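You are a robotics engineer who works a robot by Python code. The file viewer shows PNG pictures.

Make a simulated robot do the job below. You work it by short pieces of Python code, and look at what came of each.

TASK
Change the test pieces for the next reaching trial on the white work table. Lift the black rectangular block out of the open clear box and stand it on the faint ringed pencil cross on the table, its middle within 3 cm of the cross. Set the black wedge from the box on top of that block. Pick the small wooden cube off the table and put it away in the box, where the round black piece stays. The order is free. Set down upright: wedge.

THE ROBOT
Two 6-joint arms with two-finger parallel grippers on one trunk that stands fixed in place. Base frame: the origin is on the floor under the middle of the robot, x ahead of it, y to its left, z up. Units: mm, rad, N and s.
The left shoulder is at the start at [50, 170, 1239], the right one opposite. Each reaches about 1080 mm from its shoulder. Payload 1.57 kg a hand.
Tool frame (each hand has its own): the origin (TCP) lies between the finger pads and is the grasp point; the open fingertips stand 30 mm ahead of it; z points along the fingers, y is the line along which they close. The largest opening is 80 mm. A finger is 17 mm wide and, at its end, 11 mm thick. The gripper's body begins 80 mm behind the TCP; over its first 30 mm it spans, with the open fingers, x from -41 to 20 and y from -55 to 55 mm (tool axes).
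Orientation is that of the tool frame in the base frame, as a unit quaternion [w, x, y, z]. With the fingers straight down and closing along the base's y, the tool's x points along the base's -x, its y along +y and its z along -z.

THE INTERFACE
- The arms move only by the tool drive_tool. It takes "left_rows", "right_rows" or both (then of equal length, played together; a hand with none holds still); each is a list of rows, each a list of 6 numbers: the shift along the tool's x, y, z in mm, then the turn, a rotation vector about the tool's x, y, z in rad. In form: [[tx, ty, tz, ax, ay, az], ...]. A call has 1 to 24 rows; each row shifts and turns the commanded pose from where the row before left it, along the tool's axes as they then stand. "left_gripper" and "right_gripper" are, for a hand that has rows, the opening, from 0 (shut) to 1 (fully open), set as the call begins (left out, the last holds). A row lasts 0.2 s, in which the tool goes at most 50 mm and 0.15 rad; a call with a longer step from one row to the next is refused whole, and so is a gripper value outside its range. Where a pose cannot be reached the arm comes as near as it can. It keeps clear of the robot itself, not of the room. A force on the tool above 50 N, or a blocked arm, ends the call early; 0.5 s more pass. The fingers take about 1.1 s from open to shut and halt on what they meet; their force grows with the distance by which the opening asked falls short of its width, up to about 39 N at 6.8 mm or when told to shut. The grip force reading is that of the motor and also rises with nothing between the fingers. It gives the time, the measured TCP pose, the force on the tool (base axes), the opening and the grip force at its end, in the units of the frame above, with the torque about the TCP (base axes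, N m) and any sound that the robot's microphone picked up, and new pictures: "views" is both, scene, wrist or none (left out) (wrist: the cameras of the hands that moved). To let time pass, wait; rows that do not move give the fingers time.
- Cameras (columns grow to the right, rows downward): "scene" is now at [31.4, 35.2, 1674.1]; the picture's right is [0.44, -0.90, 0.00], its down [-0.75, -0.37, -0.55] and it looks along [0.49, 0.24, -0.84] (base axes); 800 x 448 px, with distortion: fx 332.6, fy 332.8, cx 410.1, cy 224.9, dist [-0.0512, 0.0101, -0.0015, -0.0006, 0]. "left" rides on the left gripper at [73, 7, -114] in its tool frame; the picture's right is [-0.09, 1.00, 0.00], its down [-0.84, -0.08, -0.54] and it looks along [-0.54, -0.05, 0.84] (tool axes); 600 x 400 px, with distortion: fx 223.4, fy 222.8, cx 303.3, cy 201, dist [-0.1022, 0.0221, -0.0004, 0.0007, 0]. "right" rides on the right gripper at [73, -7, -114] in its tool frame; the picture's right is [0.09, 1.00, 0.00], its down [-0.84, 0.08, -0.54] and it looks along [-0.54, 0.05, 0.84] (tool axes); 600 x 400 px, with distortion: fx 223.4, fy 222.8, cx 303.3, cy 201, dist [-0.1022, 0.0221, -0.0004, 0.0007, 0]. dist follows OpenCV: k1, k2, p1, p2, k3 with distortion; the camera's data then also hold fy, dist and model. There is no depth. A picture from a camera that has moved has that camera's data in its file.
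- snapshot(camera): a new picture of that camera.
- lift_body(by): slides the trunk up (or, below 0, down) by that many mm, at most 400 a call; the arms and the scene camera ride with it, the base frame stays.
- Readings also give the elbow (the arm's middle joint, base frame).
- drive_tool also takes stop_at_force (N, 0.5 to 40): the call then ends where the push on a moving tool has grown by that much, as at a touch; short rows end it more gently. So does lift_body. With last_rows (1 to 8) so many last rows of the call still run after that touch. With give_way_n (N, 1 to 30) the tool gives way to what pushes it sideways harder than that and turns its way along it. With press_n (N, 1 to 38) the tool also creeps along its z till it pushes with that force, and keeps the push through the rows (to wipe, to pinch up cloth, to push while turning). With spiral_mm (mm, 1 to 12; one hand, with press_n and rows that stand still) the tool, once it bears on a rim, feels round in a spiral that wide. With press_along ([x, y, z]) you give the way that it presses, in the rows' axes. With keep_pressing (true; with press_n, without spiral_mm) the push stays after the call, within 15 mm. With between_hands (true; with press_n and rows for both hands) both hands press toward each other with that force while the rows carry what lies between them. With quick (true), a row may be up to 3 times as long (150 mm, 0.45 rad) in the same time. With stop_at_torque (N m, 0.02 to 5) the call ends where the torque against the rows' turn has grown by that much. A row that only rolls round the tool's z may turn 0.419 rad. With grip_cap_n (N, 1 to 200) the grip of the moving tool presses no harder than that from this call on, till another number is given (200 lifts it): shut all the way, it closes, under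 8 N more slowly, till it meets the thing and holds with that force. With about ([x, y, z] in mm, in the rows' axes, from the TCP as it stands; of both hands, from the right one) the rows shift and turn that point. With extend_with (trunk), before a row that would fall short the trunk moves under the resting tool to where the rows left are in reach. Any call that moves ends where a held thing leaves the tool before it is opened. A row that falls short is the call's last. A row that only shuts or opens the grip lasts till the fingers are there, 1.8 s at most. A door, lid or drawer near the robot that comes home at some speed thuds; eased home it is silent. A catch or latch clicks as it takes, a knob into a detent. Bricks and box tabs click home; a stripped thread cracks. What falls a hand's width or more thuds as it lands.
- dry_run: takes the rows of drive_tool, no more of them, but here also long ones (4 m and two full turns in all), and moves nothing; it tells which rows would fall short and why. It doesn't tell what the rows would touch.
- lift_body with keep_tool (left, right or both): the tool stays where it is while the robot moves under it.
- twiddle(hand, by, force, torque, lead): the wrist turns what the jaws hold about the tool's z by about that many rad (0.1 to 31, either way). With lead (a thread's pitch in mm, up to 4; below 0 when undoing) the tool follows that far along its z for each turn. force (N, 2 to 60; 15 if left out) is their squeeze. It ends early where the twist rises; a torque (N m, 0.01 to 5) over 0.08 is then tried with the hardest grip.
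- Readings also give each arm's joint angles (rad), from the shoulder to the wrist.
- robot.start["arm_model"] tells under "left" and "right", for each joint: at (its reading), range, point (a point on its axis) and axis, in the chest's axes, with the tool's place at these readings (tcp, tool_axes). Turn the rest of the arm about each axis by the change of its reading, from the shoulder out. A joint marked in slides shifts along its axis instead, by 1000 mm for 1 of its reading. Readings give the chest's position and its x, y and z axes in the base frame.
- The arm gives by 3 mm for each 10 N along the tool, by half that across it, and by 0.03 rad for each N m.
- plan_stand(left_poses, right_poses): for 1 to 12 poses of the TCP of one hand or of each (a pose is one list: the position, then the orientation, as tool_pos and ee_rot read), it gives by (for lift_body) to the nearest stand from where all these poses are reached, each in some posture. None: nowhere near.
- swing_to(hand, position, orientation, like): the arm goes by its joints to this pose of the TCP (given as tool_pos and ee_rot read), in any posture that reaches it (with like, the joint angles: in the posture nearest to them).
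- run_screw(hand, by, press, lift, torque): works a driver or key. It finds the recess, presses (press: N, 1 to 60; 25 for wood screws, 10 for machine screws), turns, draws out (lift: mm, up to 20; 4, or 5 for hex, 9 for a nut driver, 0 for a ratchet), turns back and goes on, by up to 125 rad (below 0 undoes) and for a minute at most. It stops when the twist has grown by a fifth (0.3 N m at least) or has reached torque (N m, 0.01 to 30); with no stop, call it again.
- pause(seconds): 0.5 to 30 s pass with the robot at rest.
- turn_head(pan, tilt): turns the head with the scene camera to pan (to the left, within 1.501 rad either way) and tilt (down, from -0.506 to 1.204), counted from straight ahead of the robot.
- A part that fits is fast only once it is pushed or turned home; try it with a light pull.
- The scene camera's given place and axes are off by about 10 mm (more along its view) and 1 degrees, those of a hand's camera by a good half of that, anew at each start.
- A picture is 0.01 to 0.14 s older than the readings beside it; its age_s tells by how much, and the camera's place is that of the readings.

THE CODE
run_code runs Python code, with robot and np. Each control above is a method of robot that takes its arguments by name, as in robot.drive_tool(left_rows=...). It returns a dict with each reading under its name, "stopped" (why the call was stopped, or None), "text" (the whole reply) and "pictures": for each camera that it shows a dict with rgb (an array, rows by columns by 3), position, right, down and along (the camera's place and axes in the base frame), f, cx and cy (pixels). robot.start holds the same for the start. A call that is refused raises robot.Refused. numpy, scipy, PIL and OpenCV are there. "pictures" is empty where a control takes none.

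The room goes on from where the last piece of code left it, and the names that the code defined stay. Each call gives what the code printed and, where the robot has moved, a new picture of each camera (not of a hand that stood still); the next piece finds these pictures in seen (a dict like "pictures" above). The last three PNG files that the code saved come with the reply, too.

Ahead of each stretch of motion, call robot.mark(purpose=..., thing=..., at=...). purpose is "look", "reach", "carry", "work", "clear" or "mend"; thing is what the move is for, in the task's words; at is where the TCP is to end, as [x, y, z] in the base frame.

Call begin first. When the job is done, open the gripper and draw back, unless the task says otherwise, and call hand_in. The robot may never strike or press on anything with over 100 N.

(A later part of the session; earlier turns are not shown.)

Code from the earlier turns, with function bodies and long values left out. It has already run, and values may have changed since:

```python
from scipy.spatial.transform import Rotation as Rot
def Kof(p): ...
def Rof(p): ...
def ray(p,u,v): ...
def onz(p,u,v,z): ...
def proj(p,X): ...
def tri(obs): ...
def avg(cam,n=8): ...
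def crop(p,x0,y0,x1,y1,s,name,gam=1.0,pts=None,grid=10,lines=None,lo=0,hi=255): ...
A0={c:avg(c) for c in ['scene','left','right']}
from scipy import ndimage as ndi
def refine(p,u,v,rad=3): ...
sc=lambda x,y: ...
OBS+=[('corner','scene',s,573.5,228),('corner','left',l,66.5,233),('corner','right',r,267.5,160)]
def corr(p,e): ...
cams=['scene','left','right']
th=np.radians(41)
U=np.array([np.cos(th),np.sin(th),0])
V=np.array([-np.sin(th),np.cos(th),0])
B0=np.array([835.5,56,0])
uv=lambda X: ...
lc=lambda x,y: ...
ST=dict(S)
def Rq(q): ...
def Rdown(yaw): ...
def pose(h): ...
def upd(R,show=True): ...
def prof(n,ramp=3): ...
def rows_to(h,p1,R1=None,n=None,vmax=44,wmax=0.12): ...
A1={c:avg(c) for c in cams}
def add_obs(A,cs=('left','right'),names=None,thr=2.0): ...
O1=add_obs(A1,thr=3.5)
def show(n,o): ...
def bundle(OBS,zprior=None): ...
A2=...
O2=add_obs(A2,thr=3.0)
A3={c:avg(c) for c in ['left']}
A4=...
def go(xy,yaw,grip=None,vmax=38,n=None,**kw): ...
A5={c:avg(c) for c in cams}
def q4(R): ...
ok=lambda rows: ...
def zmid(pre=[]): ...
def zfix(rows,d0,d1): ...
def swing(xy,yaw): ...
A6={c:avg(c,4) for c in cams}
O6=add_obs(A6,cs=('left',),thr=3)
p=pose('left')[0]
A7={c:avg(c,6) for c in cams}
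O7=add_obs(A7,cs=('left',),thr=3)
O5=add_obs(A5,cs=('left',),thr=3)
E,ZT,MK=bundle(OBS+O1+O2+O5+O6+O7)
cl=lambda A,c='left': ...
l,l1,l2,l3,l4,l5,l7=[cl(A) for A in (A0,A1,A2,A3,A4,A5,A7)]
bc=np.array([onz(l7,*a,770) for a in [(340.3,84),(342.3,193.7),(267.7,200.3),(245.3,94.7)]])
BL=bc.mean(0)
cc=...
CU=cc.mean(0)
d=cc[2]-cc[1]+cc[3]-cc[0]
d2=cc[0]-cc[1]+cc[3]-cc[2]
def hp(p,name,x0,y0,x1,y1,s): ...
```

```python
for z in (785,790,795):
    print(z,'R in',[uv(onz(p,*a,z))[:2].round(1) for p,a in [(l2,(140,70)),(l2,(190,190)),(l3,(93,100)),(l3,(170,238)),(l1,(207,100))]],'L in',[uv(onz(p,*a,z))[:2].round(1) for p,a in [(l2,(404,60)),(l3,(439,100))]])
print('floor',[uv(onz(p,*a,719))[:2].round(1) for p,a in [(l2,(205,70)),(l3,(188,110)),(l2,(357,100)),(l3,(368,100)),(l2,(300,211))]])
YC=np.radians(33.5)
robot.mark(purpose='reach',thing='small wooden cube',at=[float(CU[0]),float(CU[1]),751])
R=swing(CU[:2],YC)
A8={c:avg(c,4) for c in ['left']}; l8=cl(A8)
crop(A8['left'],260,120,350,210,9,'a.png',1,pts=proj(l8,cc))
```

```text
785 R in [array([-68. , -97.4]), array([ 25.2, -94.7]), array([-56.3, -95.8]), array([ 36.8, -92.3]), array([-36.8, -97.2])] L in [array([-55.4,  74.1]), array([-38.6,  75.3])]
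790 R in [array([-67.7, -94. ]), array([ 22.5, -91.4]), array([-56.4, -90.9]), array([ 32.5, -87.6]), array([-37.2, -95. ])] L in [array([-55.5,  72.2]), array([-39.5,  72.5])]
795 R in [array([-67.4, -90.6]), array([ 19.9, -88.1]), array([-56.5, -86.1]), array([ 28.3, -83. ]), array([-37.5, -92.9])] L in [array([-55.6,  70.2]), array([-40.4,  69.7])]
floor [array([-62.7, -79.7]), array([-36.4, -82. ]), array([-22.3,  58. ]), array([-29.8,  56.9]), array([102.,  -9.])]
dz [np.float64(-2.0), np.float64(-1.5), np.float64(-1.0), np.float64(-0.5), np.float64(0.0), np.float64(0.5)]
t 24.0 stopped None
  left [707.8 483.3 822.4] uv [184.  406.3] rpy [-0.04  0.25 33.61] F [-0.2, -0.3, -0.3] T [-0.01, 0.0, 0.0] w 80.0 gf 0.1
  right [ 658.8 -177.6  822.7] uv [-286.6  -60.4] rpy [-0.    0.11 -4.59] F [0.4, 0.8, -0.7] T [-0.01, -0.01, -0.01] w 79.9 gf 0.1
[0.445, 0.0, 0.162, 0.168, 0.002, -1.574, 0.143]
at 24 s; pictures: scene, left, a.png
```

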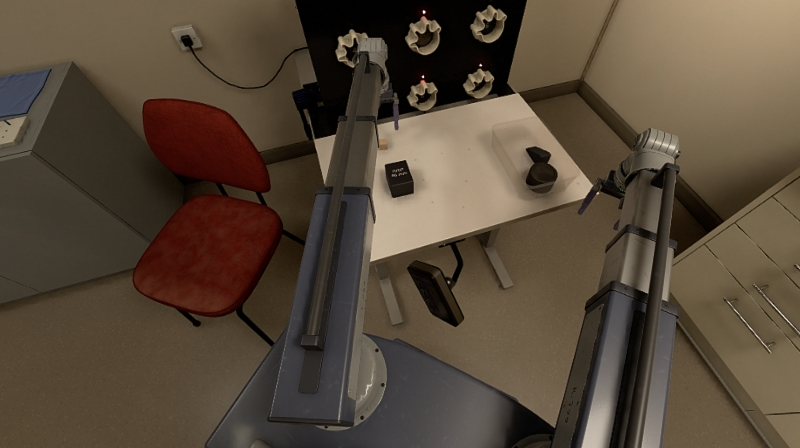

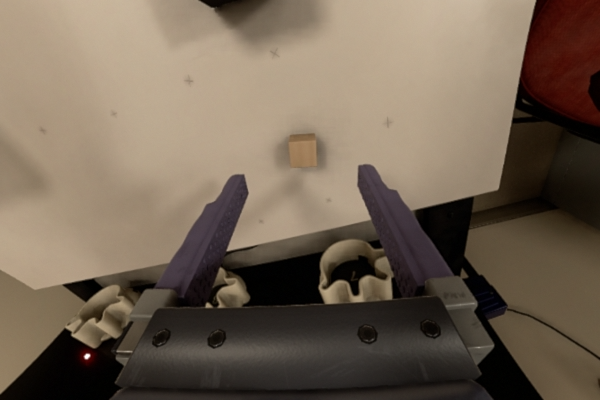

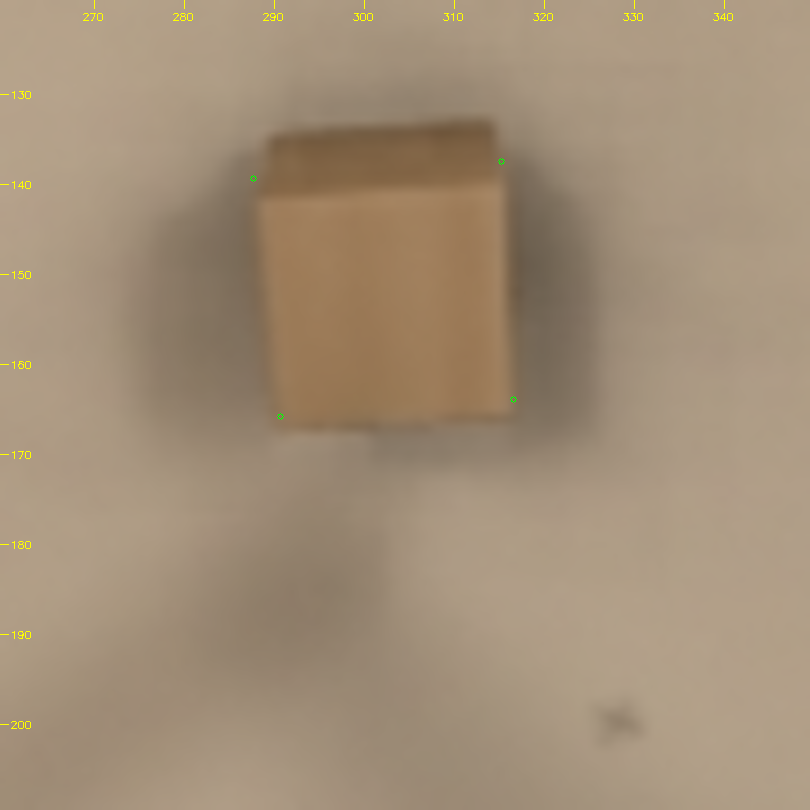

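```python
R=upd(robot.lift_body(by=753-pose('left')[0][2]))
CB=B0+35*U+12*V
if R['stopped'] is None:
    R=upd(robot.drive_tool(left_rows=[[0]*6],left_gripper=0.0,grip_cap_n=20)); Zc=pose('left')[0][2]
    if 20<R['left_grip_width']<30:
        robot.mark(purpose='carry',thing='small wooden cube',at=[float(CB[0]),float(CB[1]),float(Zc+4)])
        R=upd(robot.lift_body(by=97))
```

```text
t 25.3 stopped None
  left [708.9 483.4 753.9] uv [184.9 405.6] rpy [ 0.03  0.11 33.72] F [-0.2, -0.5, 0.7] T [-0.04, -0.01, 0.0] w 80.0 gf 0.0
  right [ 658.2 -177.4  753.1] uv [-286.9  -59.8] rpy [-0.    0.11 -4.59] F [0.0, -0.4, -0.3] T [0.01, -0.05, 0.02] w 79.9 gf 0.0
t 28.4 stopped None
  left [708.4 484.1 753.6] uv [184.9 406.5] rpy [ 0.03  0.11 33.72] F [0.6, -1.0, -0.3] T [-0.02, 0.03, 0.02] w 24.2 gf 17.9
  right [ 658.2 -177.4  753. ] uv [-286.9  -59.8] rpy [-0.    0.11 -4.59] F [1.6, -0.2, 0.6] T [0.03, -0.02, -0.01] w 79.9 gf 0.0
t 30.1 stopped None
  left [709.  483.5 850.7] uv [185.  405.6] rpy [ 0.07  0.22 33.72] F [0.1, 0.1, -0.2] T [0.0, 0.02, -0.01] w 24.2 gf 18.0
  right [ 659.1 -177.1  850. ] uv [-286.1  -60.2] rpy [-0.    0.11 -4.59] F [0.5, 0.2, 0.0] T [-0.04, 0.02, -0.02] w 79.9 gf 0.1
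at 30 s; pictures: scene, right, left
```

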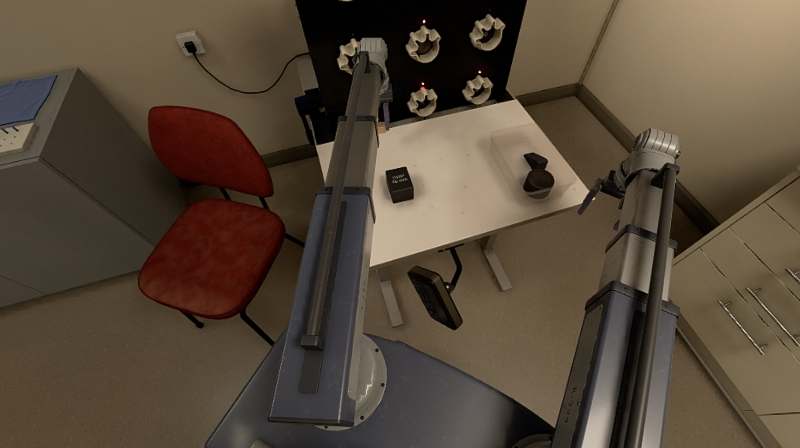

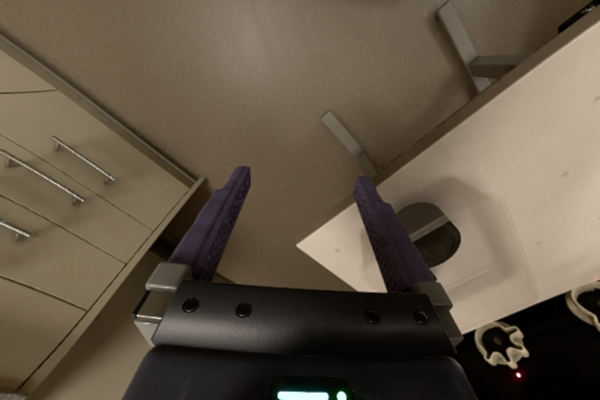

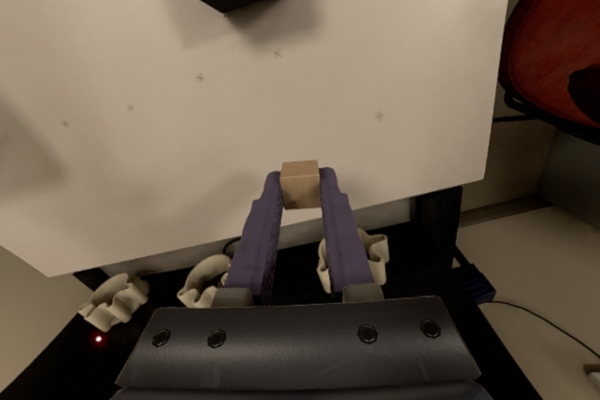

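```python
R=swing(CB[:2],th)
A9={c:avg(c,8) for c in ['left']}; l9=cl(A9)
hp(l9,'a.png',100,0,440,300,3)
```

```text
dz [np.float64(-1.5), np.float64(-1.0), np.float64(-0.5), np.float64(0.0), np.float64(0.5), np.float64(1.0)]
t 32.3 stopped None
  left [855.6  87.8 849.8] uv [36.  10.8] rpy [ 0.04  0.11 40.86] F [0.4, 0.7, -0.7] T [0.0, 0.01, -0.01] w 24.2 gf 18.3
  right [ 658.6 -177.3  850.4] uv [-286.6  -60. ] rpy [-0.    0.11 -4.59] F [-1.6, 0.5, -0.1] T [-0.01, 0.0, 0.02] w 79.9 gf 0.0
[-0.103, 0.0, 0.202, 0.208, 0.0, -1.573, 0.815]
at 32 s; pictures: scene, left, a.png
```

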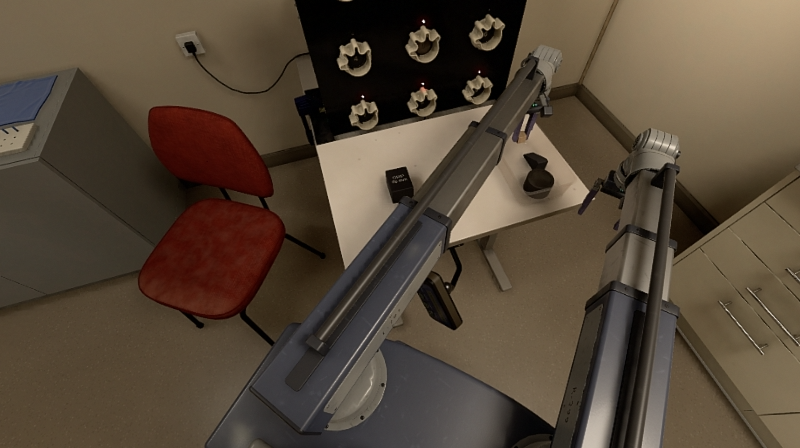

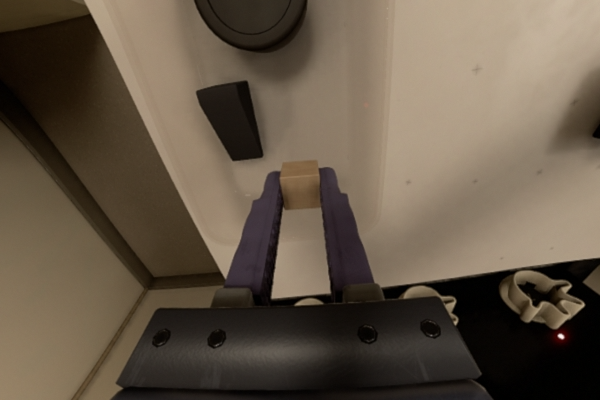

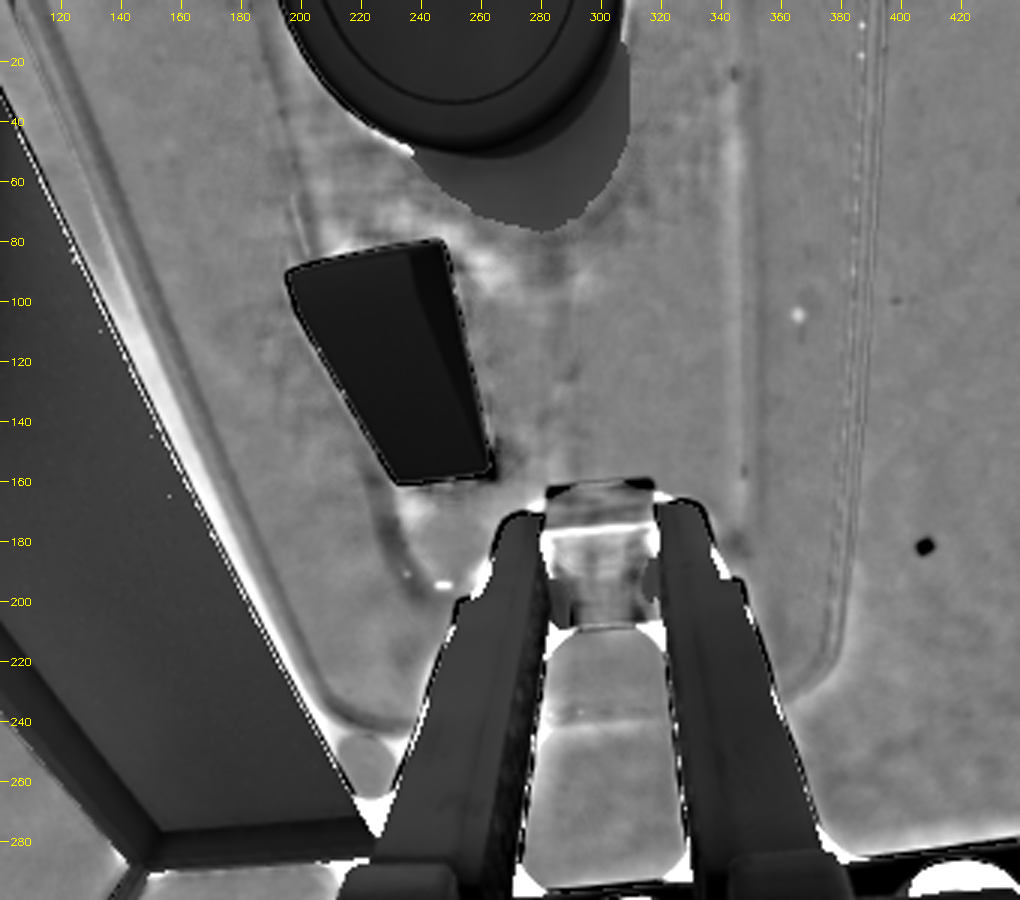

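```python
R=upd(robot.lift_body(by=Zc+11-pose('left')[0][2]))
if R['stopped'] is None:
    R=upd(robot.lift_body(by=-12,stop_at_force=3))
A10={c:avg(c,8) for c in ['left']}; l10=cl(A10)
```

```text
t 33.9 stopped None
  left [854.5  87.9 765.3] uv [35.3 11.6] rpy [ 0.04  0.11 40.86] F [-0.3, -0.1, 1.1] T [0.02, -0.03, 0.03] w 24.2 gf 18.5
  right [ 659.3 -178.1  765.7] uv [-286.6  -61.1] rpy [-0.    0.11 -4.59] F [0.8, -0.1, 0.0] T [-0.03, -0.01, 0.02] w 79.9 gf 0.1
t 35.2 stopped the force on the tool changed by as much as was asked; the commanded pose is now the measured one
  left [855.2  87.9 757.1] uv [35.8 11.2] rpy [ 0.04  0.11 40.86] F [0.7, 0.0, 0.1] T [0.04, -0.01, -0.03] w 24.2 gf 18.1
  right [ 660.2 -178.5  757.4] uv [-286.1  -62. ] rpy [-0.    0.11 -4.59] F [-0.5, 0.3, -0.4] T [0.0, -0.02, 0.0] w 79.9 gf 0.0
at 35 s; pictures: scene, right, left
```

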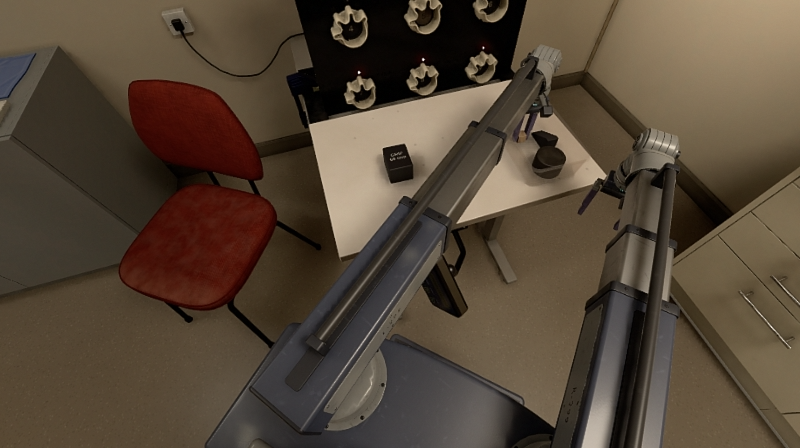

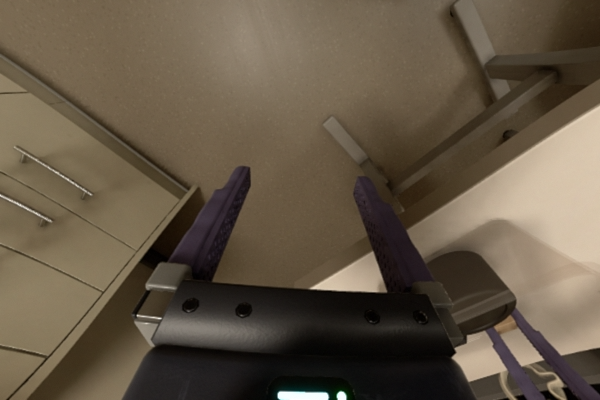

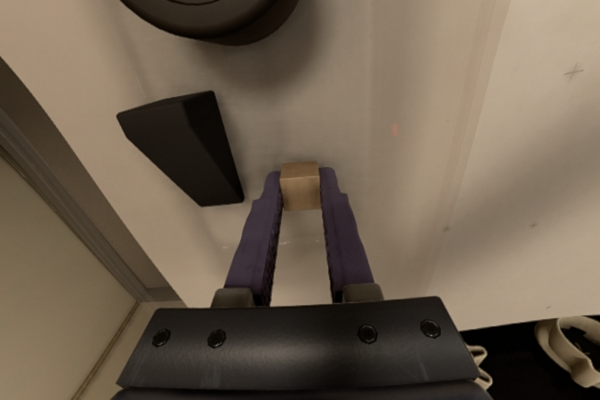

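```python
p=pose('left')[0]
robot.mark(purpose='clear',thing='small wooden cube',at=[float(p[0]),float(p[1]),823])
R=upd(robot.drive_tool(left_rows=[[0]*6],left_gripper=0.55))
R=upd(robot.lift_body(by=823-pose('left')[0][2]))
A11={c:avg(c,8) for c in ['left']}; l11=cl(A11)
crop(l11,170,75,275,185,9,'a.png',0.6,hi=150)
crop(l10,105,80,255,215,7,'b.png',0.6,hi=150)
crop(l11,190,150,420,310,4.5,'c.png',0.7)
```

```text
t 36.0 stopped None
  left [854.8  88.3 757.2] uv [35.8 11.7] rpy [ 0.04  0.11 40.86] F [0.6, 0.0, 0.0] T [-0.03, 0.02, -0.01] w 44.1 gf 0.0
  right [ 659.4 -177.6  757.4] uv [-286.2  -60.8] rpy [-0.    0.11 -4.59] F [-0.1, 0.0, 0.0] T [0.01, 0.02, -0.01] w 79.9 gf 0.1
t 37.5 stopped None
  left [853.3  89.  823.3] uv [35.1 13.2] rpy [ 0.04  0.11 40.86] F [0.7, 0.4, -0.2] T [-0.01, -0.01, -0.02] w 44.1 gf 0.1
  right [ 660.6 -177.4  823.3] uv [-285.1  -61.4] rpy [-0.    0.11 -4.59] F [-0.4, -0.5, 0.2] T [-0.01, 0.04, -0.02] w 79.9 gf 0.0
at 37 s; pictures: scene, right, left, a.png, b.png, c.png
```

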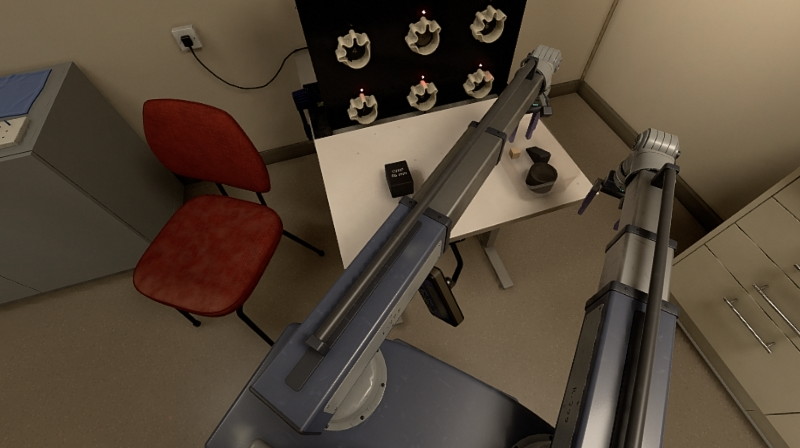

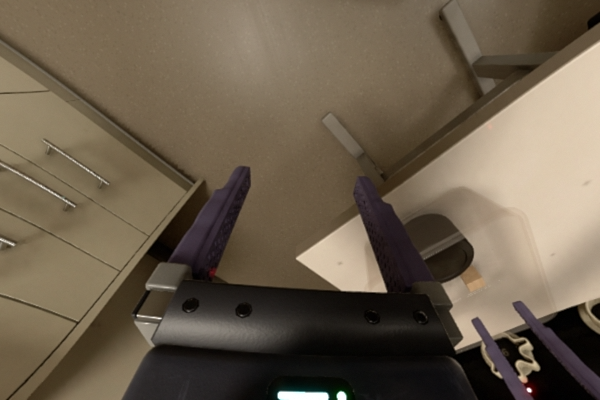

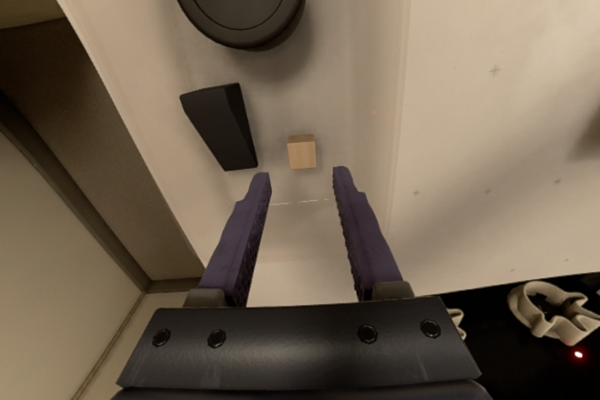

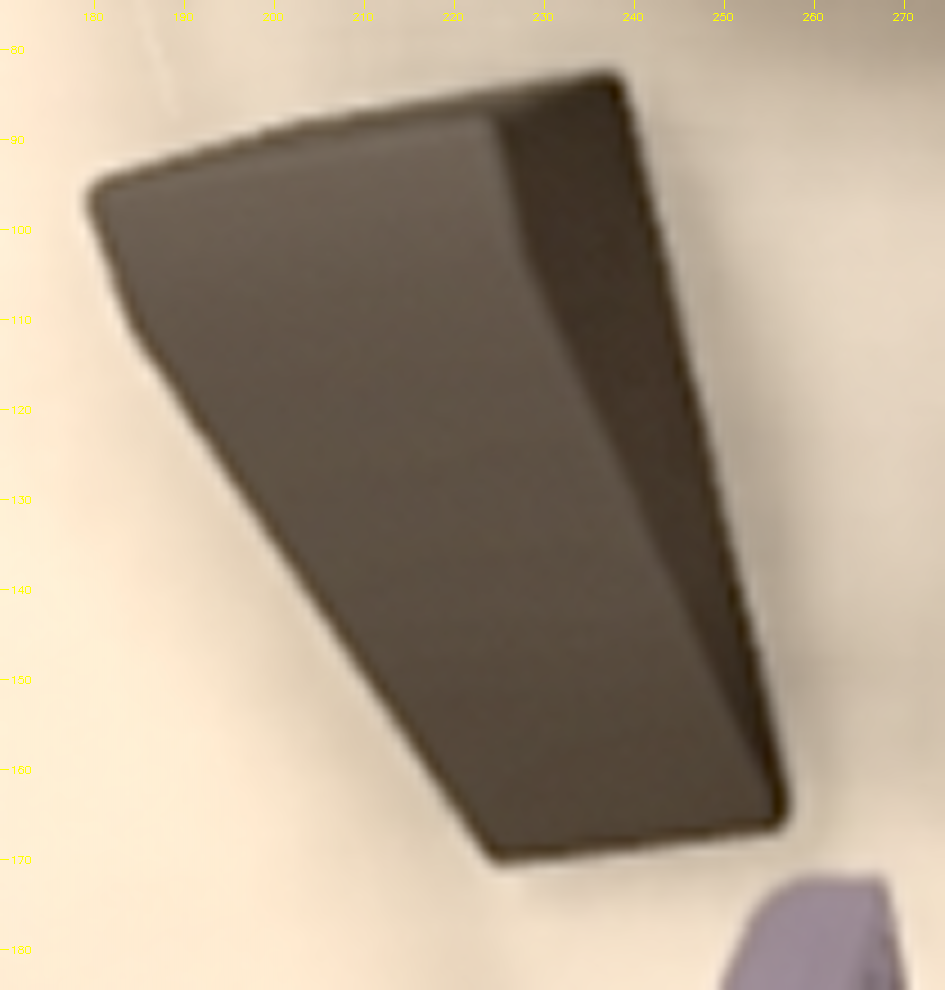

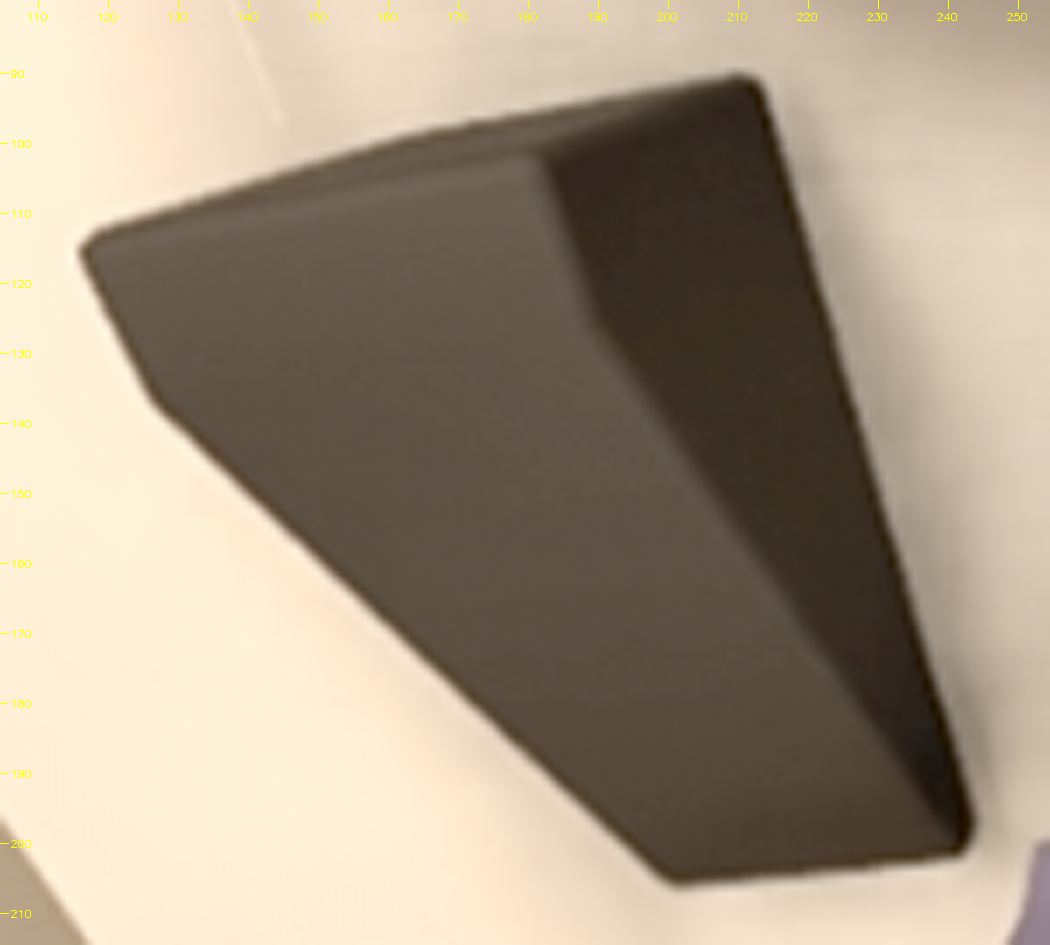

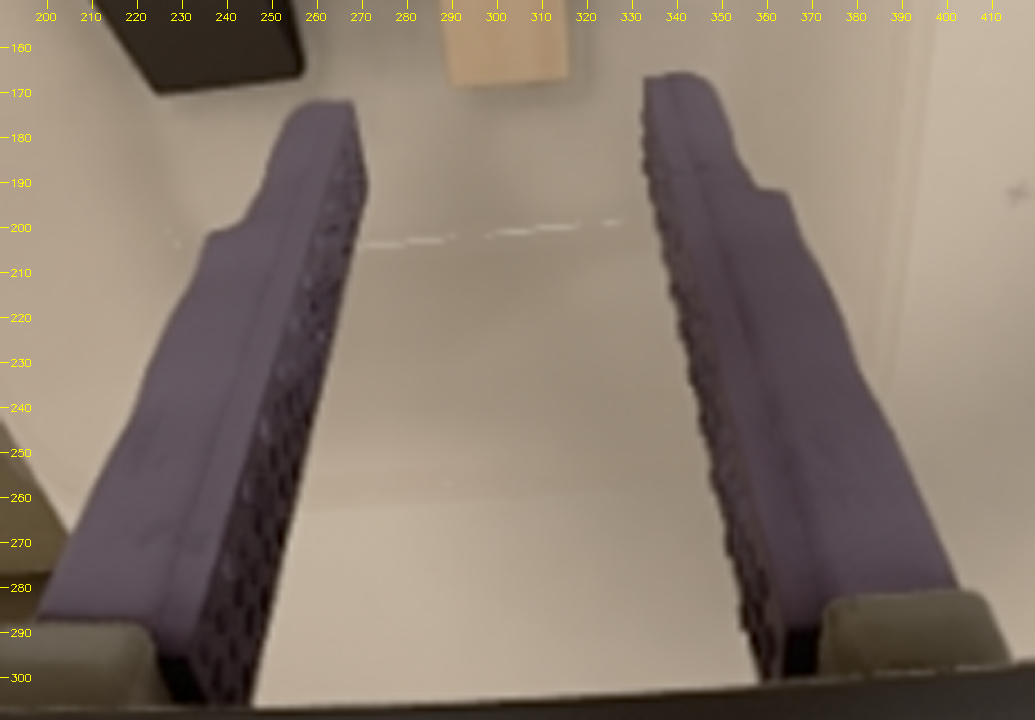

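```python
W={}
W['tNR']=show('top NR',[(l11,178.5,95),(l10,115.3,113.5),(l5,125,119.5)])
W['tNL']=show('top NL',[(l11,224.5,87.3),(l10,182,100.7),(l5,153.7,113.5)])
W['tFR']=show('top FR',[(l11,184,111),(l10,126,137),(l5,129.5,129.3)])
W['tFL']=show('top FL',[(l11,228,103),(l10,189.5,125),(l5,158,124.5)])
W['bNL']=show('bot NL',[(l11,238.7,81.8),(l10,213.3,89.3),(l5,173.5,106)])
W['bFL']=show('bot FL',[(l11,257.7,164),(l10,244.3,198.5),(l5,196,165.3)])
W['fR']=show('far R',[(l11,224,171),(l10,200.5,206.7),(l5,171.3,171.3)])
p,q=pose('left')
def ontoolx(cam,u,v,x):
    o,d=ray(cam,u,v); o=q.inv().apply(o-p); d=q.inv().apply(d); return (o+d*(x-o[0])/d[0]).round(1)
for a in [(268,172),(253,177),(248,190),(243.5,199),(235.5,201),(222,228),(218,241),(197.5,286),(231,295),(332.5,166),(349,170),(364,192),(402,280)]: print(a,ontoolx(l11,*a,8),ontoolx(l11,*a,6))
hp(l10,'a.png',0,0,300,310,3); hp(l11,'b.png',50,0,300,300,3.2)
print([uv(onz(l9,*a,787))[:2].round(1) for a in [(146,80),(179,160)]],[uv(onz(l9,*a,719))[:2].round(1) for a in [(200,60)]])
```

```text
top NR [865.  -17.7 759.3] [-26.1 -75.  759.3] [0.8, 0.4, 0.6]
top NL [840.8   8.6 758.9] [-27.1 -39.2 758.9] [0.4, 0.3, 0.0]
top FR [873.   -9.7 760.3] [-14.8 -74.2 760.3] [0.4, 0.8, 0.6]
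top FL [849.3  16.1 759.1] [-15.8 -39.2 759.1] [0.7, 0.4, 0.3]
bot NL [840.4   8.5 717.1] [-27.5 -39.1 717.1] [0.7, 0.4, 0.4]
bot FL [897.2  62.3 720.6] [ 50.7 -35.7 720.6] [1.0, 1.2, 0.9]
far R [923.5  37.  723.3] [ 53.9 -72.1 723.3] [0.9, 0.8, 0.4]
(268, 172) [  8.  -25.   30.2] [  6.  -25.9  34.5]
(253, 177) [  8.  -34.5  24.3] [  6.  -35.7  28.4]
(248, 190) [  8.  -34.2   6.7] [  6.  -35.4  10.4]
(243.5, 199) [  8.  -34.7  -3.4] [  6.  -35.9  -0.1]
(235.5, 201) [  8.  -39.   -4.9] [  6.  -40.4  -1.7]
(222, 228) [  8.  -39.6 -28.7] [  6.  -40.9 -26.2]
(218, 241) [  8.  -38.6 -37.8] [  6.  -40.  -35.6]
(197.5, 286) [  8.  -38.9 -61.6] [  6.  -40.3 -60.1]
(231, 295) [  8.  -25.1 -65.7] [  6.  -26.  -64.3]
(332.5, 166) [ 8.  19.7 31.5] [ 6.  20.2 35.8]
(349, 170) [ 8.  29.7 23.2] [ 6.  30.4 27.4]
(364, 192) [ 8.  32.9 -5.6] [ 6.  33.8 -2.4]
(402, 280) [  8.   32.9 -63.6] [  6.   33.7 -62.1]
[array([-40.1, -94.8]), array([ 22.9, -92.2])] [array([-50.7, -78.5])]
at 37 s; pictures: a.png, b.png
```

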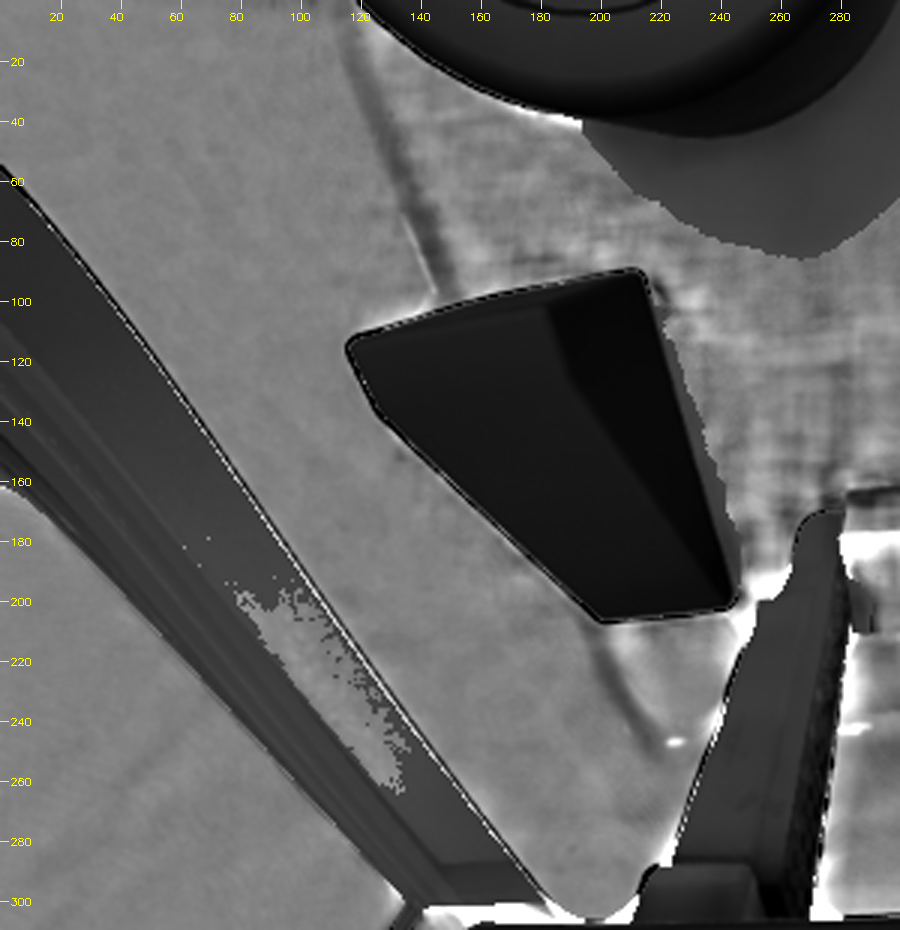

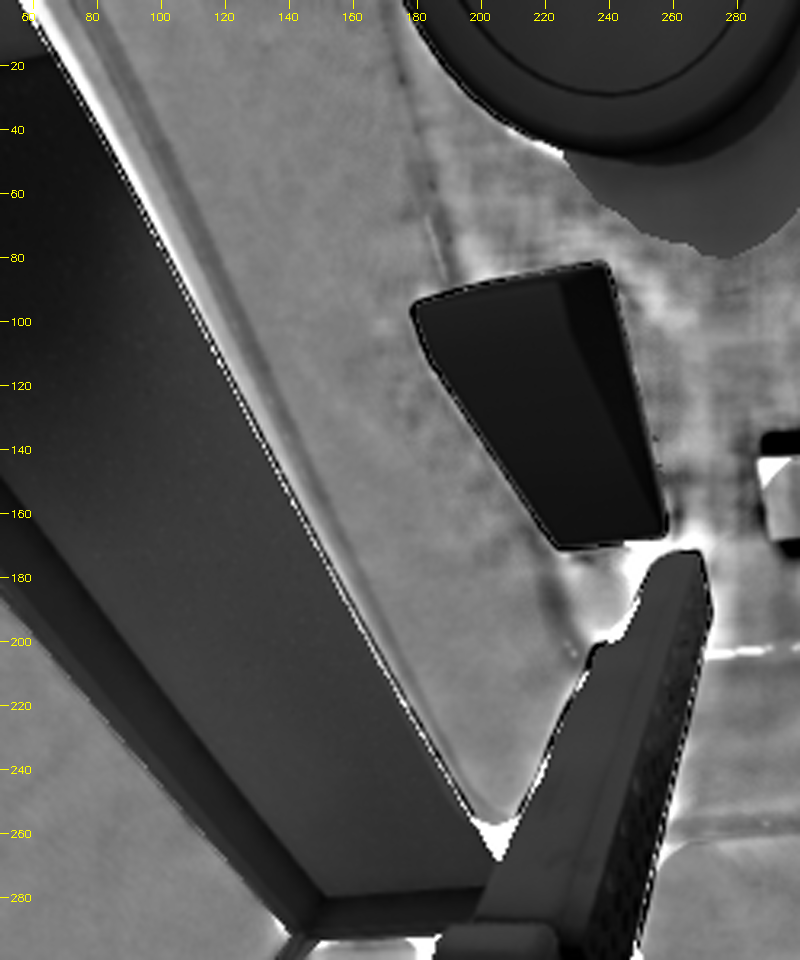

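```python
YW=np.radians(43); GW=B0-14*U-54.2*V
robot.mark(purpose='reach',thing='black wedge',at=[float(GW[0]),float(GW[1]),773])
R=swing(GW[:2],YW)
A12={c:avg(c,8) for c in ['left']}; l12=cl(A12)
crop(l12,240,110,370,230,8,'a.png',0.6,hi=170)
hp(l12,'b.png',150,0,400,300,3.2)
p,q=pose('left'); print(q.inv().apply(A12['left']['position']-p))
print(ontoolx(l12,268,172,8),ontoolx(l12,332.5,166,8))
```

```text
dz []
numpy/_core/fromnumeric.py:3860: RuntimeWarning: Mean of empty slice.
  return _methods._mean(a, axis=axis, dtype=dtype,
numpy/_core/_methods.py:144: RuntimeWarning: invalid value encountered in scalar divide
  ret = ret.dtype.type(ret / rcount)
Traceback (most recent call last):
  File "code31", line 4, in <module>
    R=swing(GW[:2],YW)
  File "code21", line 7, in swing
    R=upd(robot.swing_to(hand='left',position=[float(xy[0]),float(xy[1]),float(z0+np.mean(good))],orientation=q,like=[float(x) for x in (a,0,e,e,0,-1.5708,yaw-a)]))
          ~~~~~~~~~~~~~~^^^^^^^^^^^^^^^^^^^^^^^^^^^^^^^^^^^^^^^^^^^^^^^^^^^^^^^^^^^^^^^^^^^^^^^^^^^^^^^^^^^^^^^^^^^^^^^^^^^^^^^^^^^^^^^^^^^^^^^^^^^^^^^^^^^^^^^^^^^
Refused: NaN is not a number from -5000 to 5000
at 37 s; pictures: scene
```

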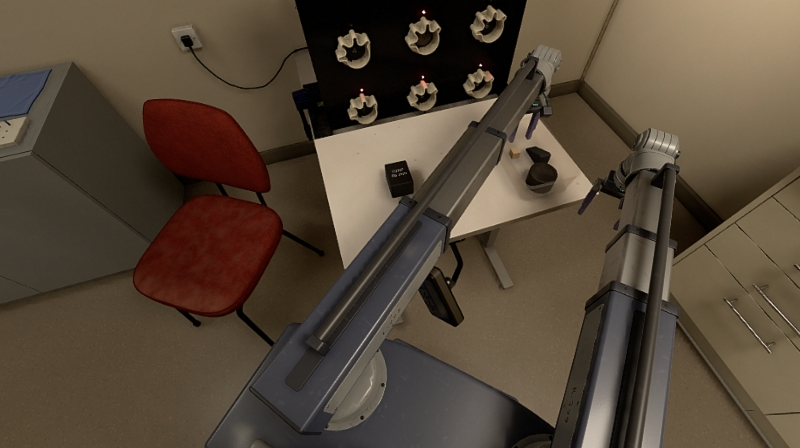

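```python
print(GW,ST['chest position'],pose('left')[0])
for dz in (-6,-4,-3,-2,-1,0,1,2):
    print(dz,robot.plan_stand(left_poses=[[float(GW[0]),float(GW[1]),823.3+dz]+q4(Rdown(YW))])['text'],robot.plan_stand(left_poses=[[float(CB[0]),float(CB[1]),823.3+dz]+q4(Rdown(YW))])['text'])
rows=rows_to('left',GW[:2],Rdown(YW),n=5)
for a in (-2,-1,0,1,2): print(a,robot.dry_run(left_rows=zfix(rows,a,0))['text'])
```

```text
[860.492   5.91    0.   ] [0.7, 0.4, 1044.0] [853.3  89.  823.3]
-6 by: None by: None
-4 by: None by: None
-3 by: None by: None
-2 by: None by: None
-1 by: None by: None
0 by: None by: 0.0
1 by: None by: 0.0
2 by: None by: 0.0
-2 every row is in reach
-1 every row is in reach
0 every row is in reach
1 every row is in reach
2 left hand would fall short: row 5 (row 5: the arm is stretched; short by 7.0 mm and 0.0 rad; no clear posture reaches the last pose from here; with extend_with the robot looks for a place from which the rows are in reach)
at 37 s; pictures: scene
```

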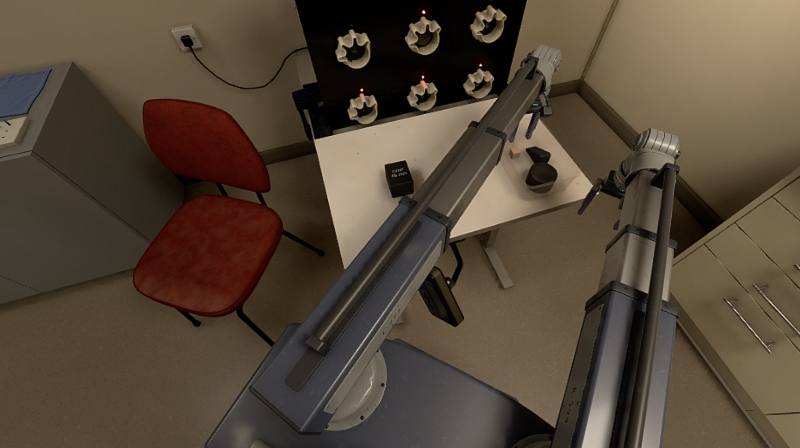

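```python
ST['left_tool_pos']=[855.0,88.0,823.3]
rows=zfix(rows_to('left',GW[:2],Rot.from_euler('z',YW-np.radians(40.86))*pose('left')[1],n=5),-1,0)
R=upd(robot.drive_tool(left_rows=rows))
print([ln for ln in R['text'].split('\n') if 'reach' in ln])
A12={c:avg(c,8) for c in ['left']}; l12=cl(A12)
crop(l12,240,110,370,230,8,'a.png',0.6,hi=170,pts=proj(l12,list(W.values())))
hp(l12,'b.png',150,0,400,300,3.2)
p,q=pose('left'); print(q.inv().apply(A12['left']['position']-p))
print(ontoolx(l12,268,172,8),ontoolx(l12,332.5,166,8))
```

```text
t 38.9 stopped None
  left [857.7   3.7 822.7] uv [-17.6 -54. ] rpy [ 0.26  0.02 42.82] F [0.1, 0.1, -0.7] T [0.01, 0.0, 0.02] w 44.1 gf 0.0
  right [ 656.9 -178.3  823.4] uv [-288.5  -59.7] rpy [-0.    0.11 -4.59] F [0.0, 0.1, 0.4] T [0.04, -0.06, -0.02] w 79.9 gf 0.1
[]
[  71.673    6.487 -115.743]
[  8.  -22.5  27.6] [ 8.  21.6 29.1]
at 39 s; pictures: scene, left, a.png, b.png
```

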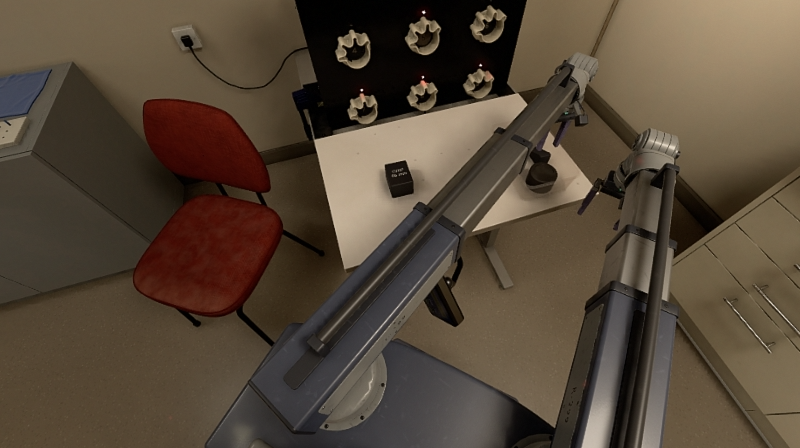

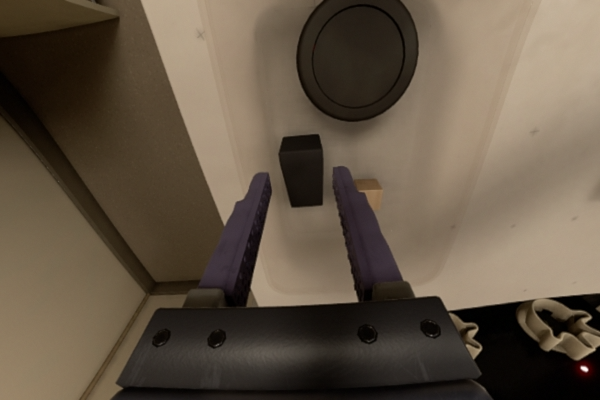

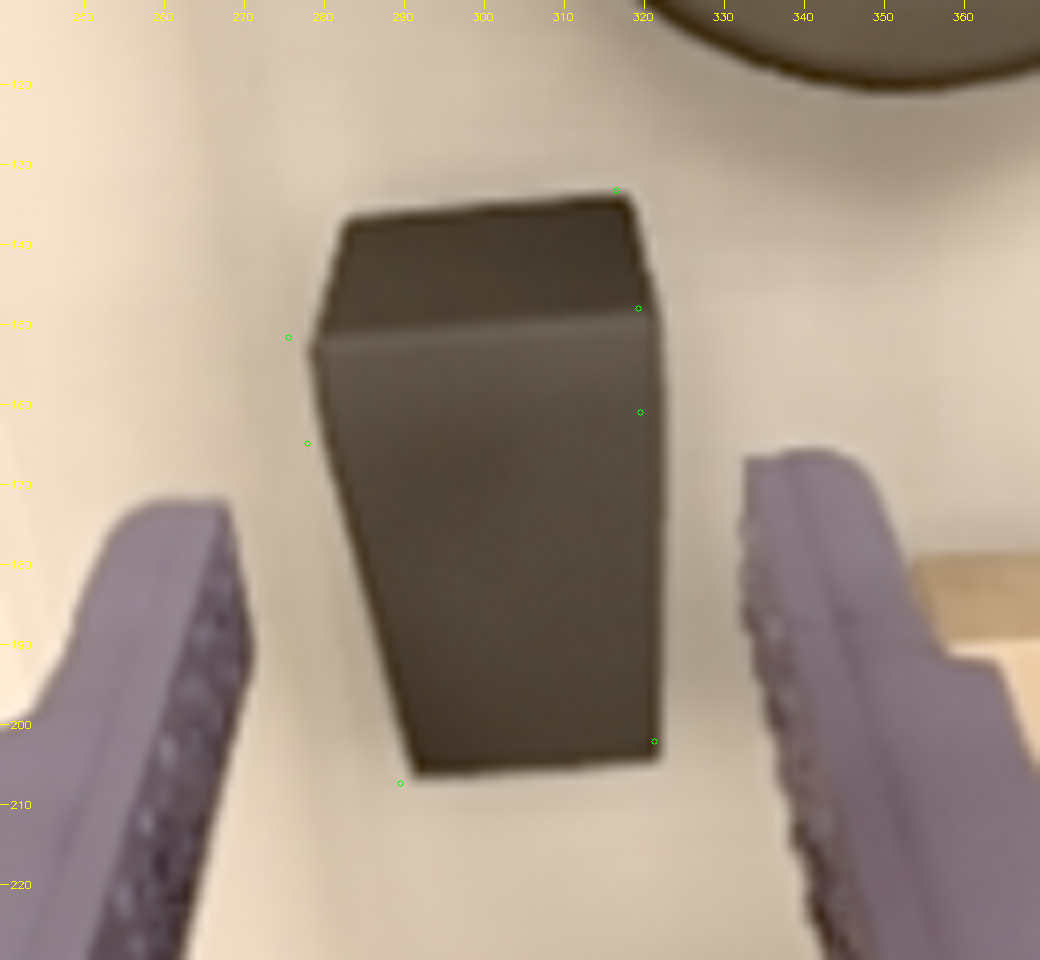

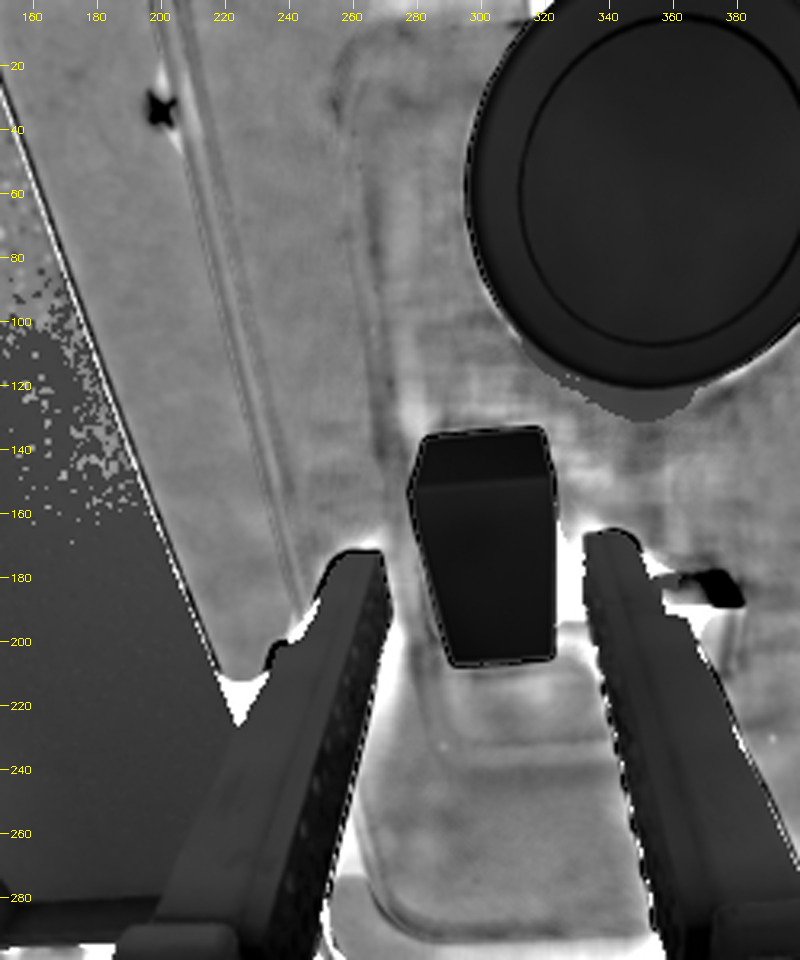

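```python
zt=A12['left']['position'][2]-114.4-30
print('tips',zt,[uv(onz(l12,*a,zt)).round(1) for a in [(268,172),(332.5,166),(271.3,191)]])
print('wedge top',[uv(onz(l12,*a,761)).round(1) for a in [(278.3,152),(322.3,148.5),(280,165),(322.7,162)]])
print('wedge bot',[uv(onz(l12,*a,719)).round(1) for a in [(282.7,136),(318.3,133.3)]],[uv(onz(l12,*a,723)).round(1) for a in [(291,207),(322.2,204.7)]])
print('rim in',[uv(onz(l12,*a,787)).round(1) for a in [(230.5,100),(242,153)]],'floor edge',[uv(onz(l12,*a,721)).round(1) for a in [(269,125),(265,125)]])
```

```text
tips 794.1 [array([-24.4, -76.8, 794.1]), array([-26.5, -32.6, 794.1]), array([ -9.2, -76.5, 794.1])]
wedge top [array([-26.4, -72.5, 761. ]), array([-27.4, -36.9, 761. ]), array([-14.9, -72.3, 761. ]), array([-15.6, -36.7, 761. ])]
wedge bot [array([-27.2, -72. , 719. ]), array([-27.9, -37.5, 719. ])] [array([ 53.7, -70.4, 723. ]), array([ 52.5, -34.8, 723. ])]
rim in [array([-71.7, -95.1, 787. ]), array([-36.7, -94.3, 787. ])] floor edge [array([-39.1, -83.7, 721. ]), array([-39.3, -87.4, 721. ])]
at 39 s; pictures: none, as the robot has not moved
```

```python
R=upd(robot.lift_body(by=-50,stop_at_force=4))
if pose('left')[0][2]<777:
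    R=upd(robot.drive_tool(left_rows=[[0]*6],left_gripper=0.0,grip_cap_n=32)); Zw=pose('left')[0][2]
    A13={c:avg(c,4) for c in ['left']}; l13=cl(A13)
    crop(l13,230,130,380,270,6,'a.png',0.6,hi=170)
```

```text
t 42.7 stopped None
  left [858.1   5.1 774.1] uv [-16.3 -53.2] rpy [ 0.19  0.17 42.71] F [-1.1, 1.0, 1.3] T [0.0, 0.0, -0.05] w 43.5 gf 0.0
  right [ 657.7 -178.   773.5] uv [-287.7  -60. ] rpy [-0.    0.11 -4.59] F [-0.6, -1.1, 1.2] T [-0.04, 0.0, 0.01] w 79.9 gf 0.0
t 43.7 stopped None
  left [860.1   5.8 773.2] uv [-14.4 -54. ] rpy [ 0.19  0.17 43.18] F [-0.2, 0.4, 0.3] T [-0.01, 0.01, 0.02] w 35.1 gf 30.1
  right [ 658.  -178.1  773.3] uv [-287.5  -60.2] rpy [-0.    0.11 -4.59] F [0.8, 0.2, 0.1] T [0.0, 0.0, -0.02] w 79.9 gf 0.2
at 44 s; pictures: scene, right, left, a.png
```

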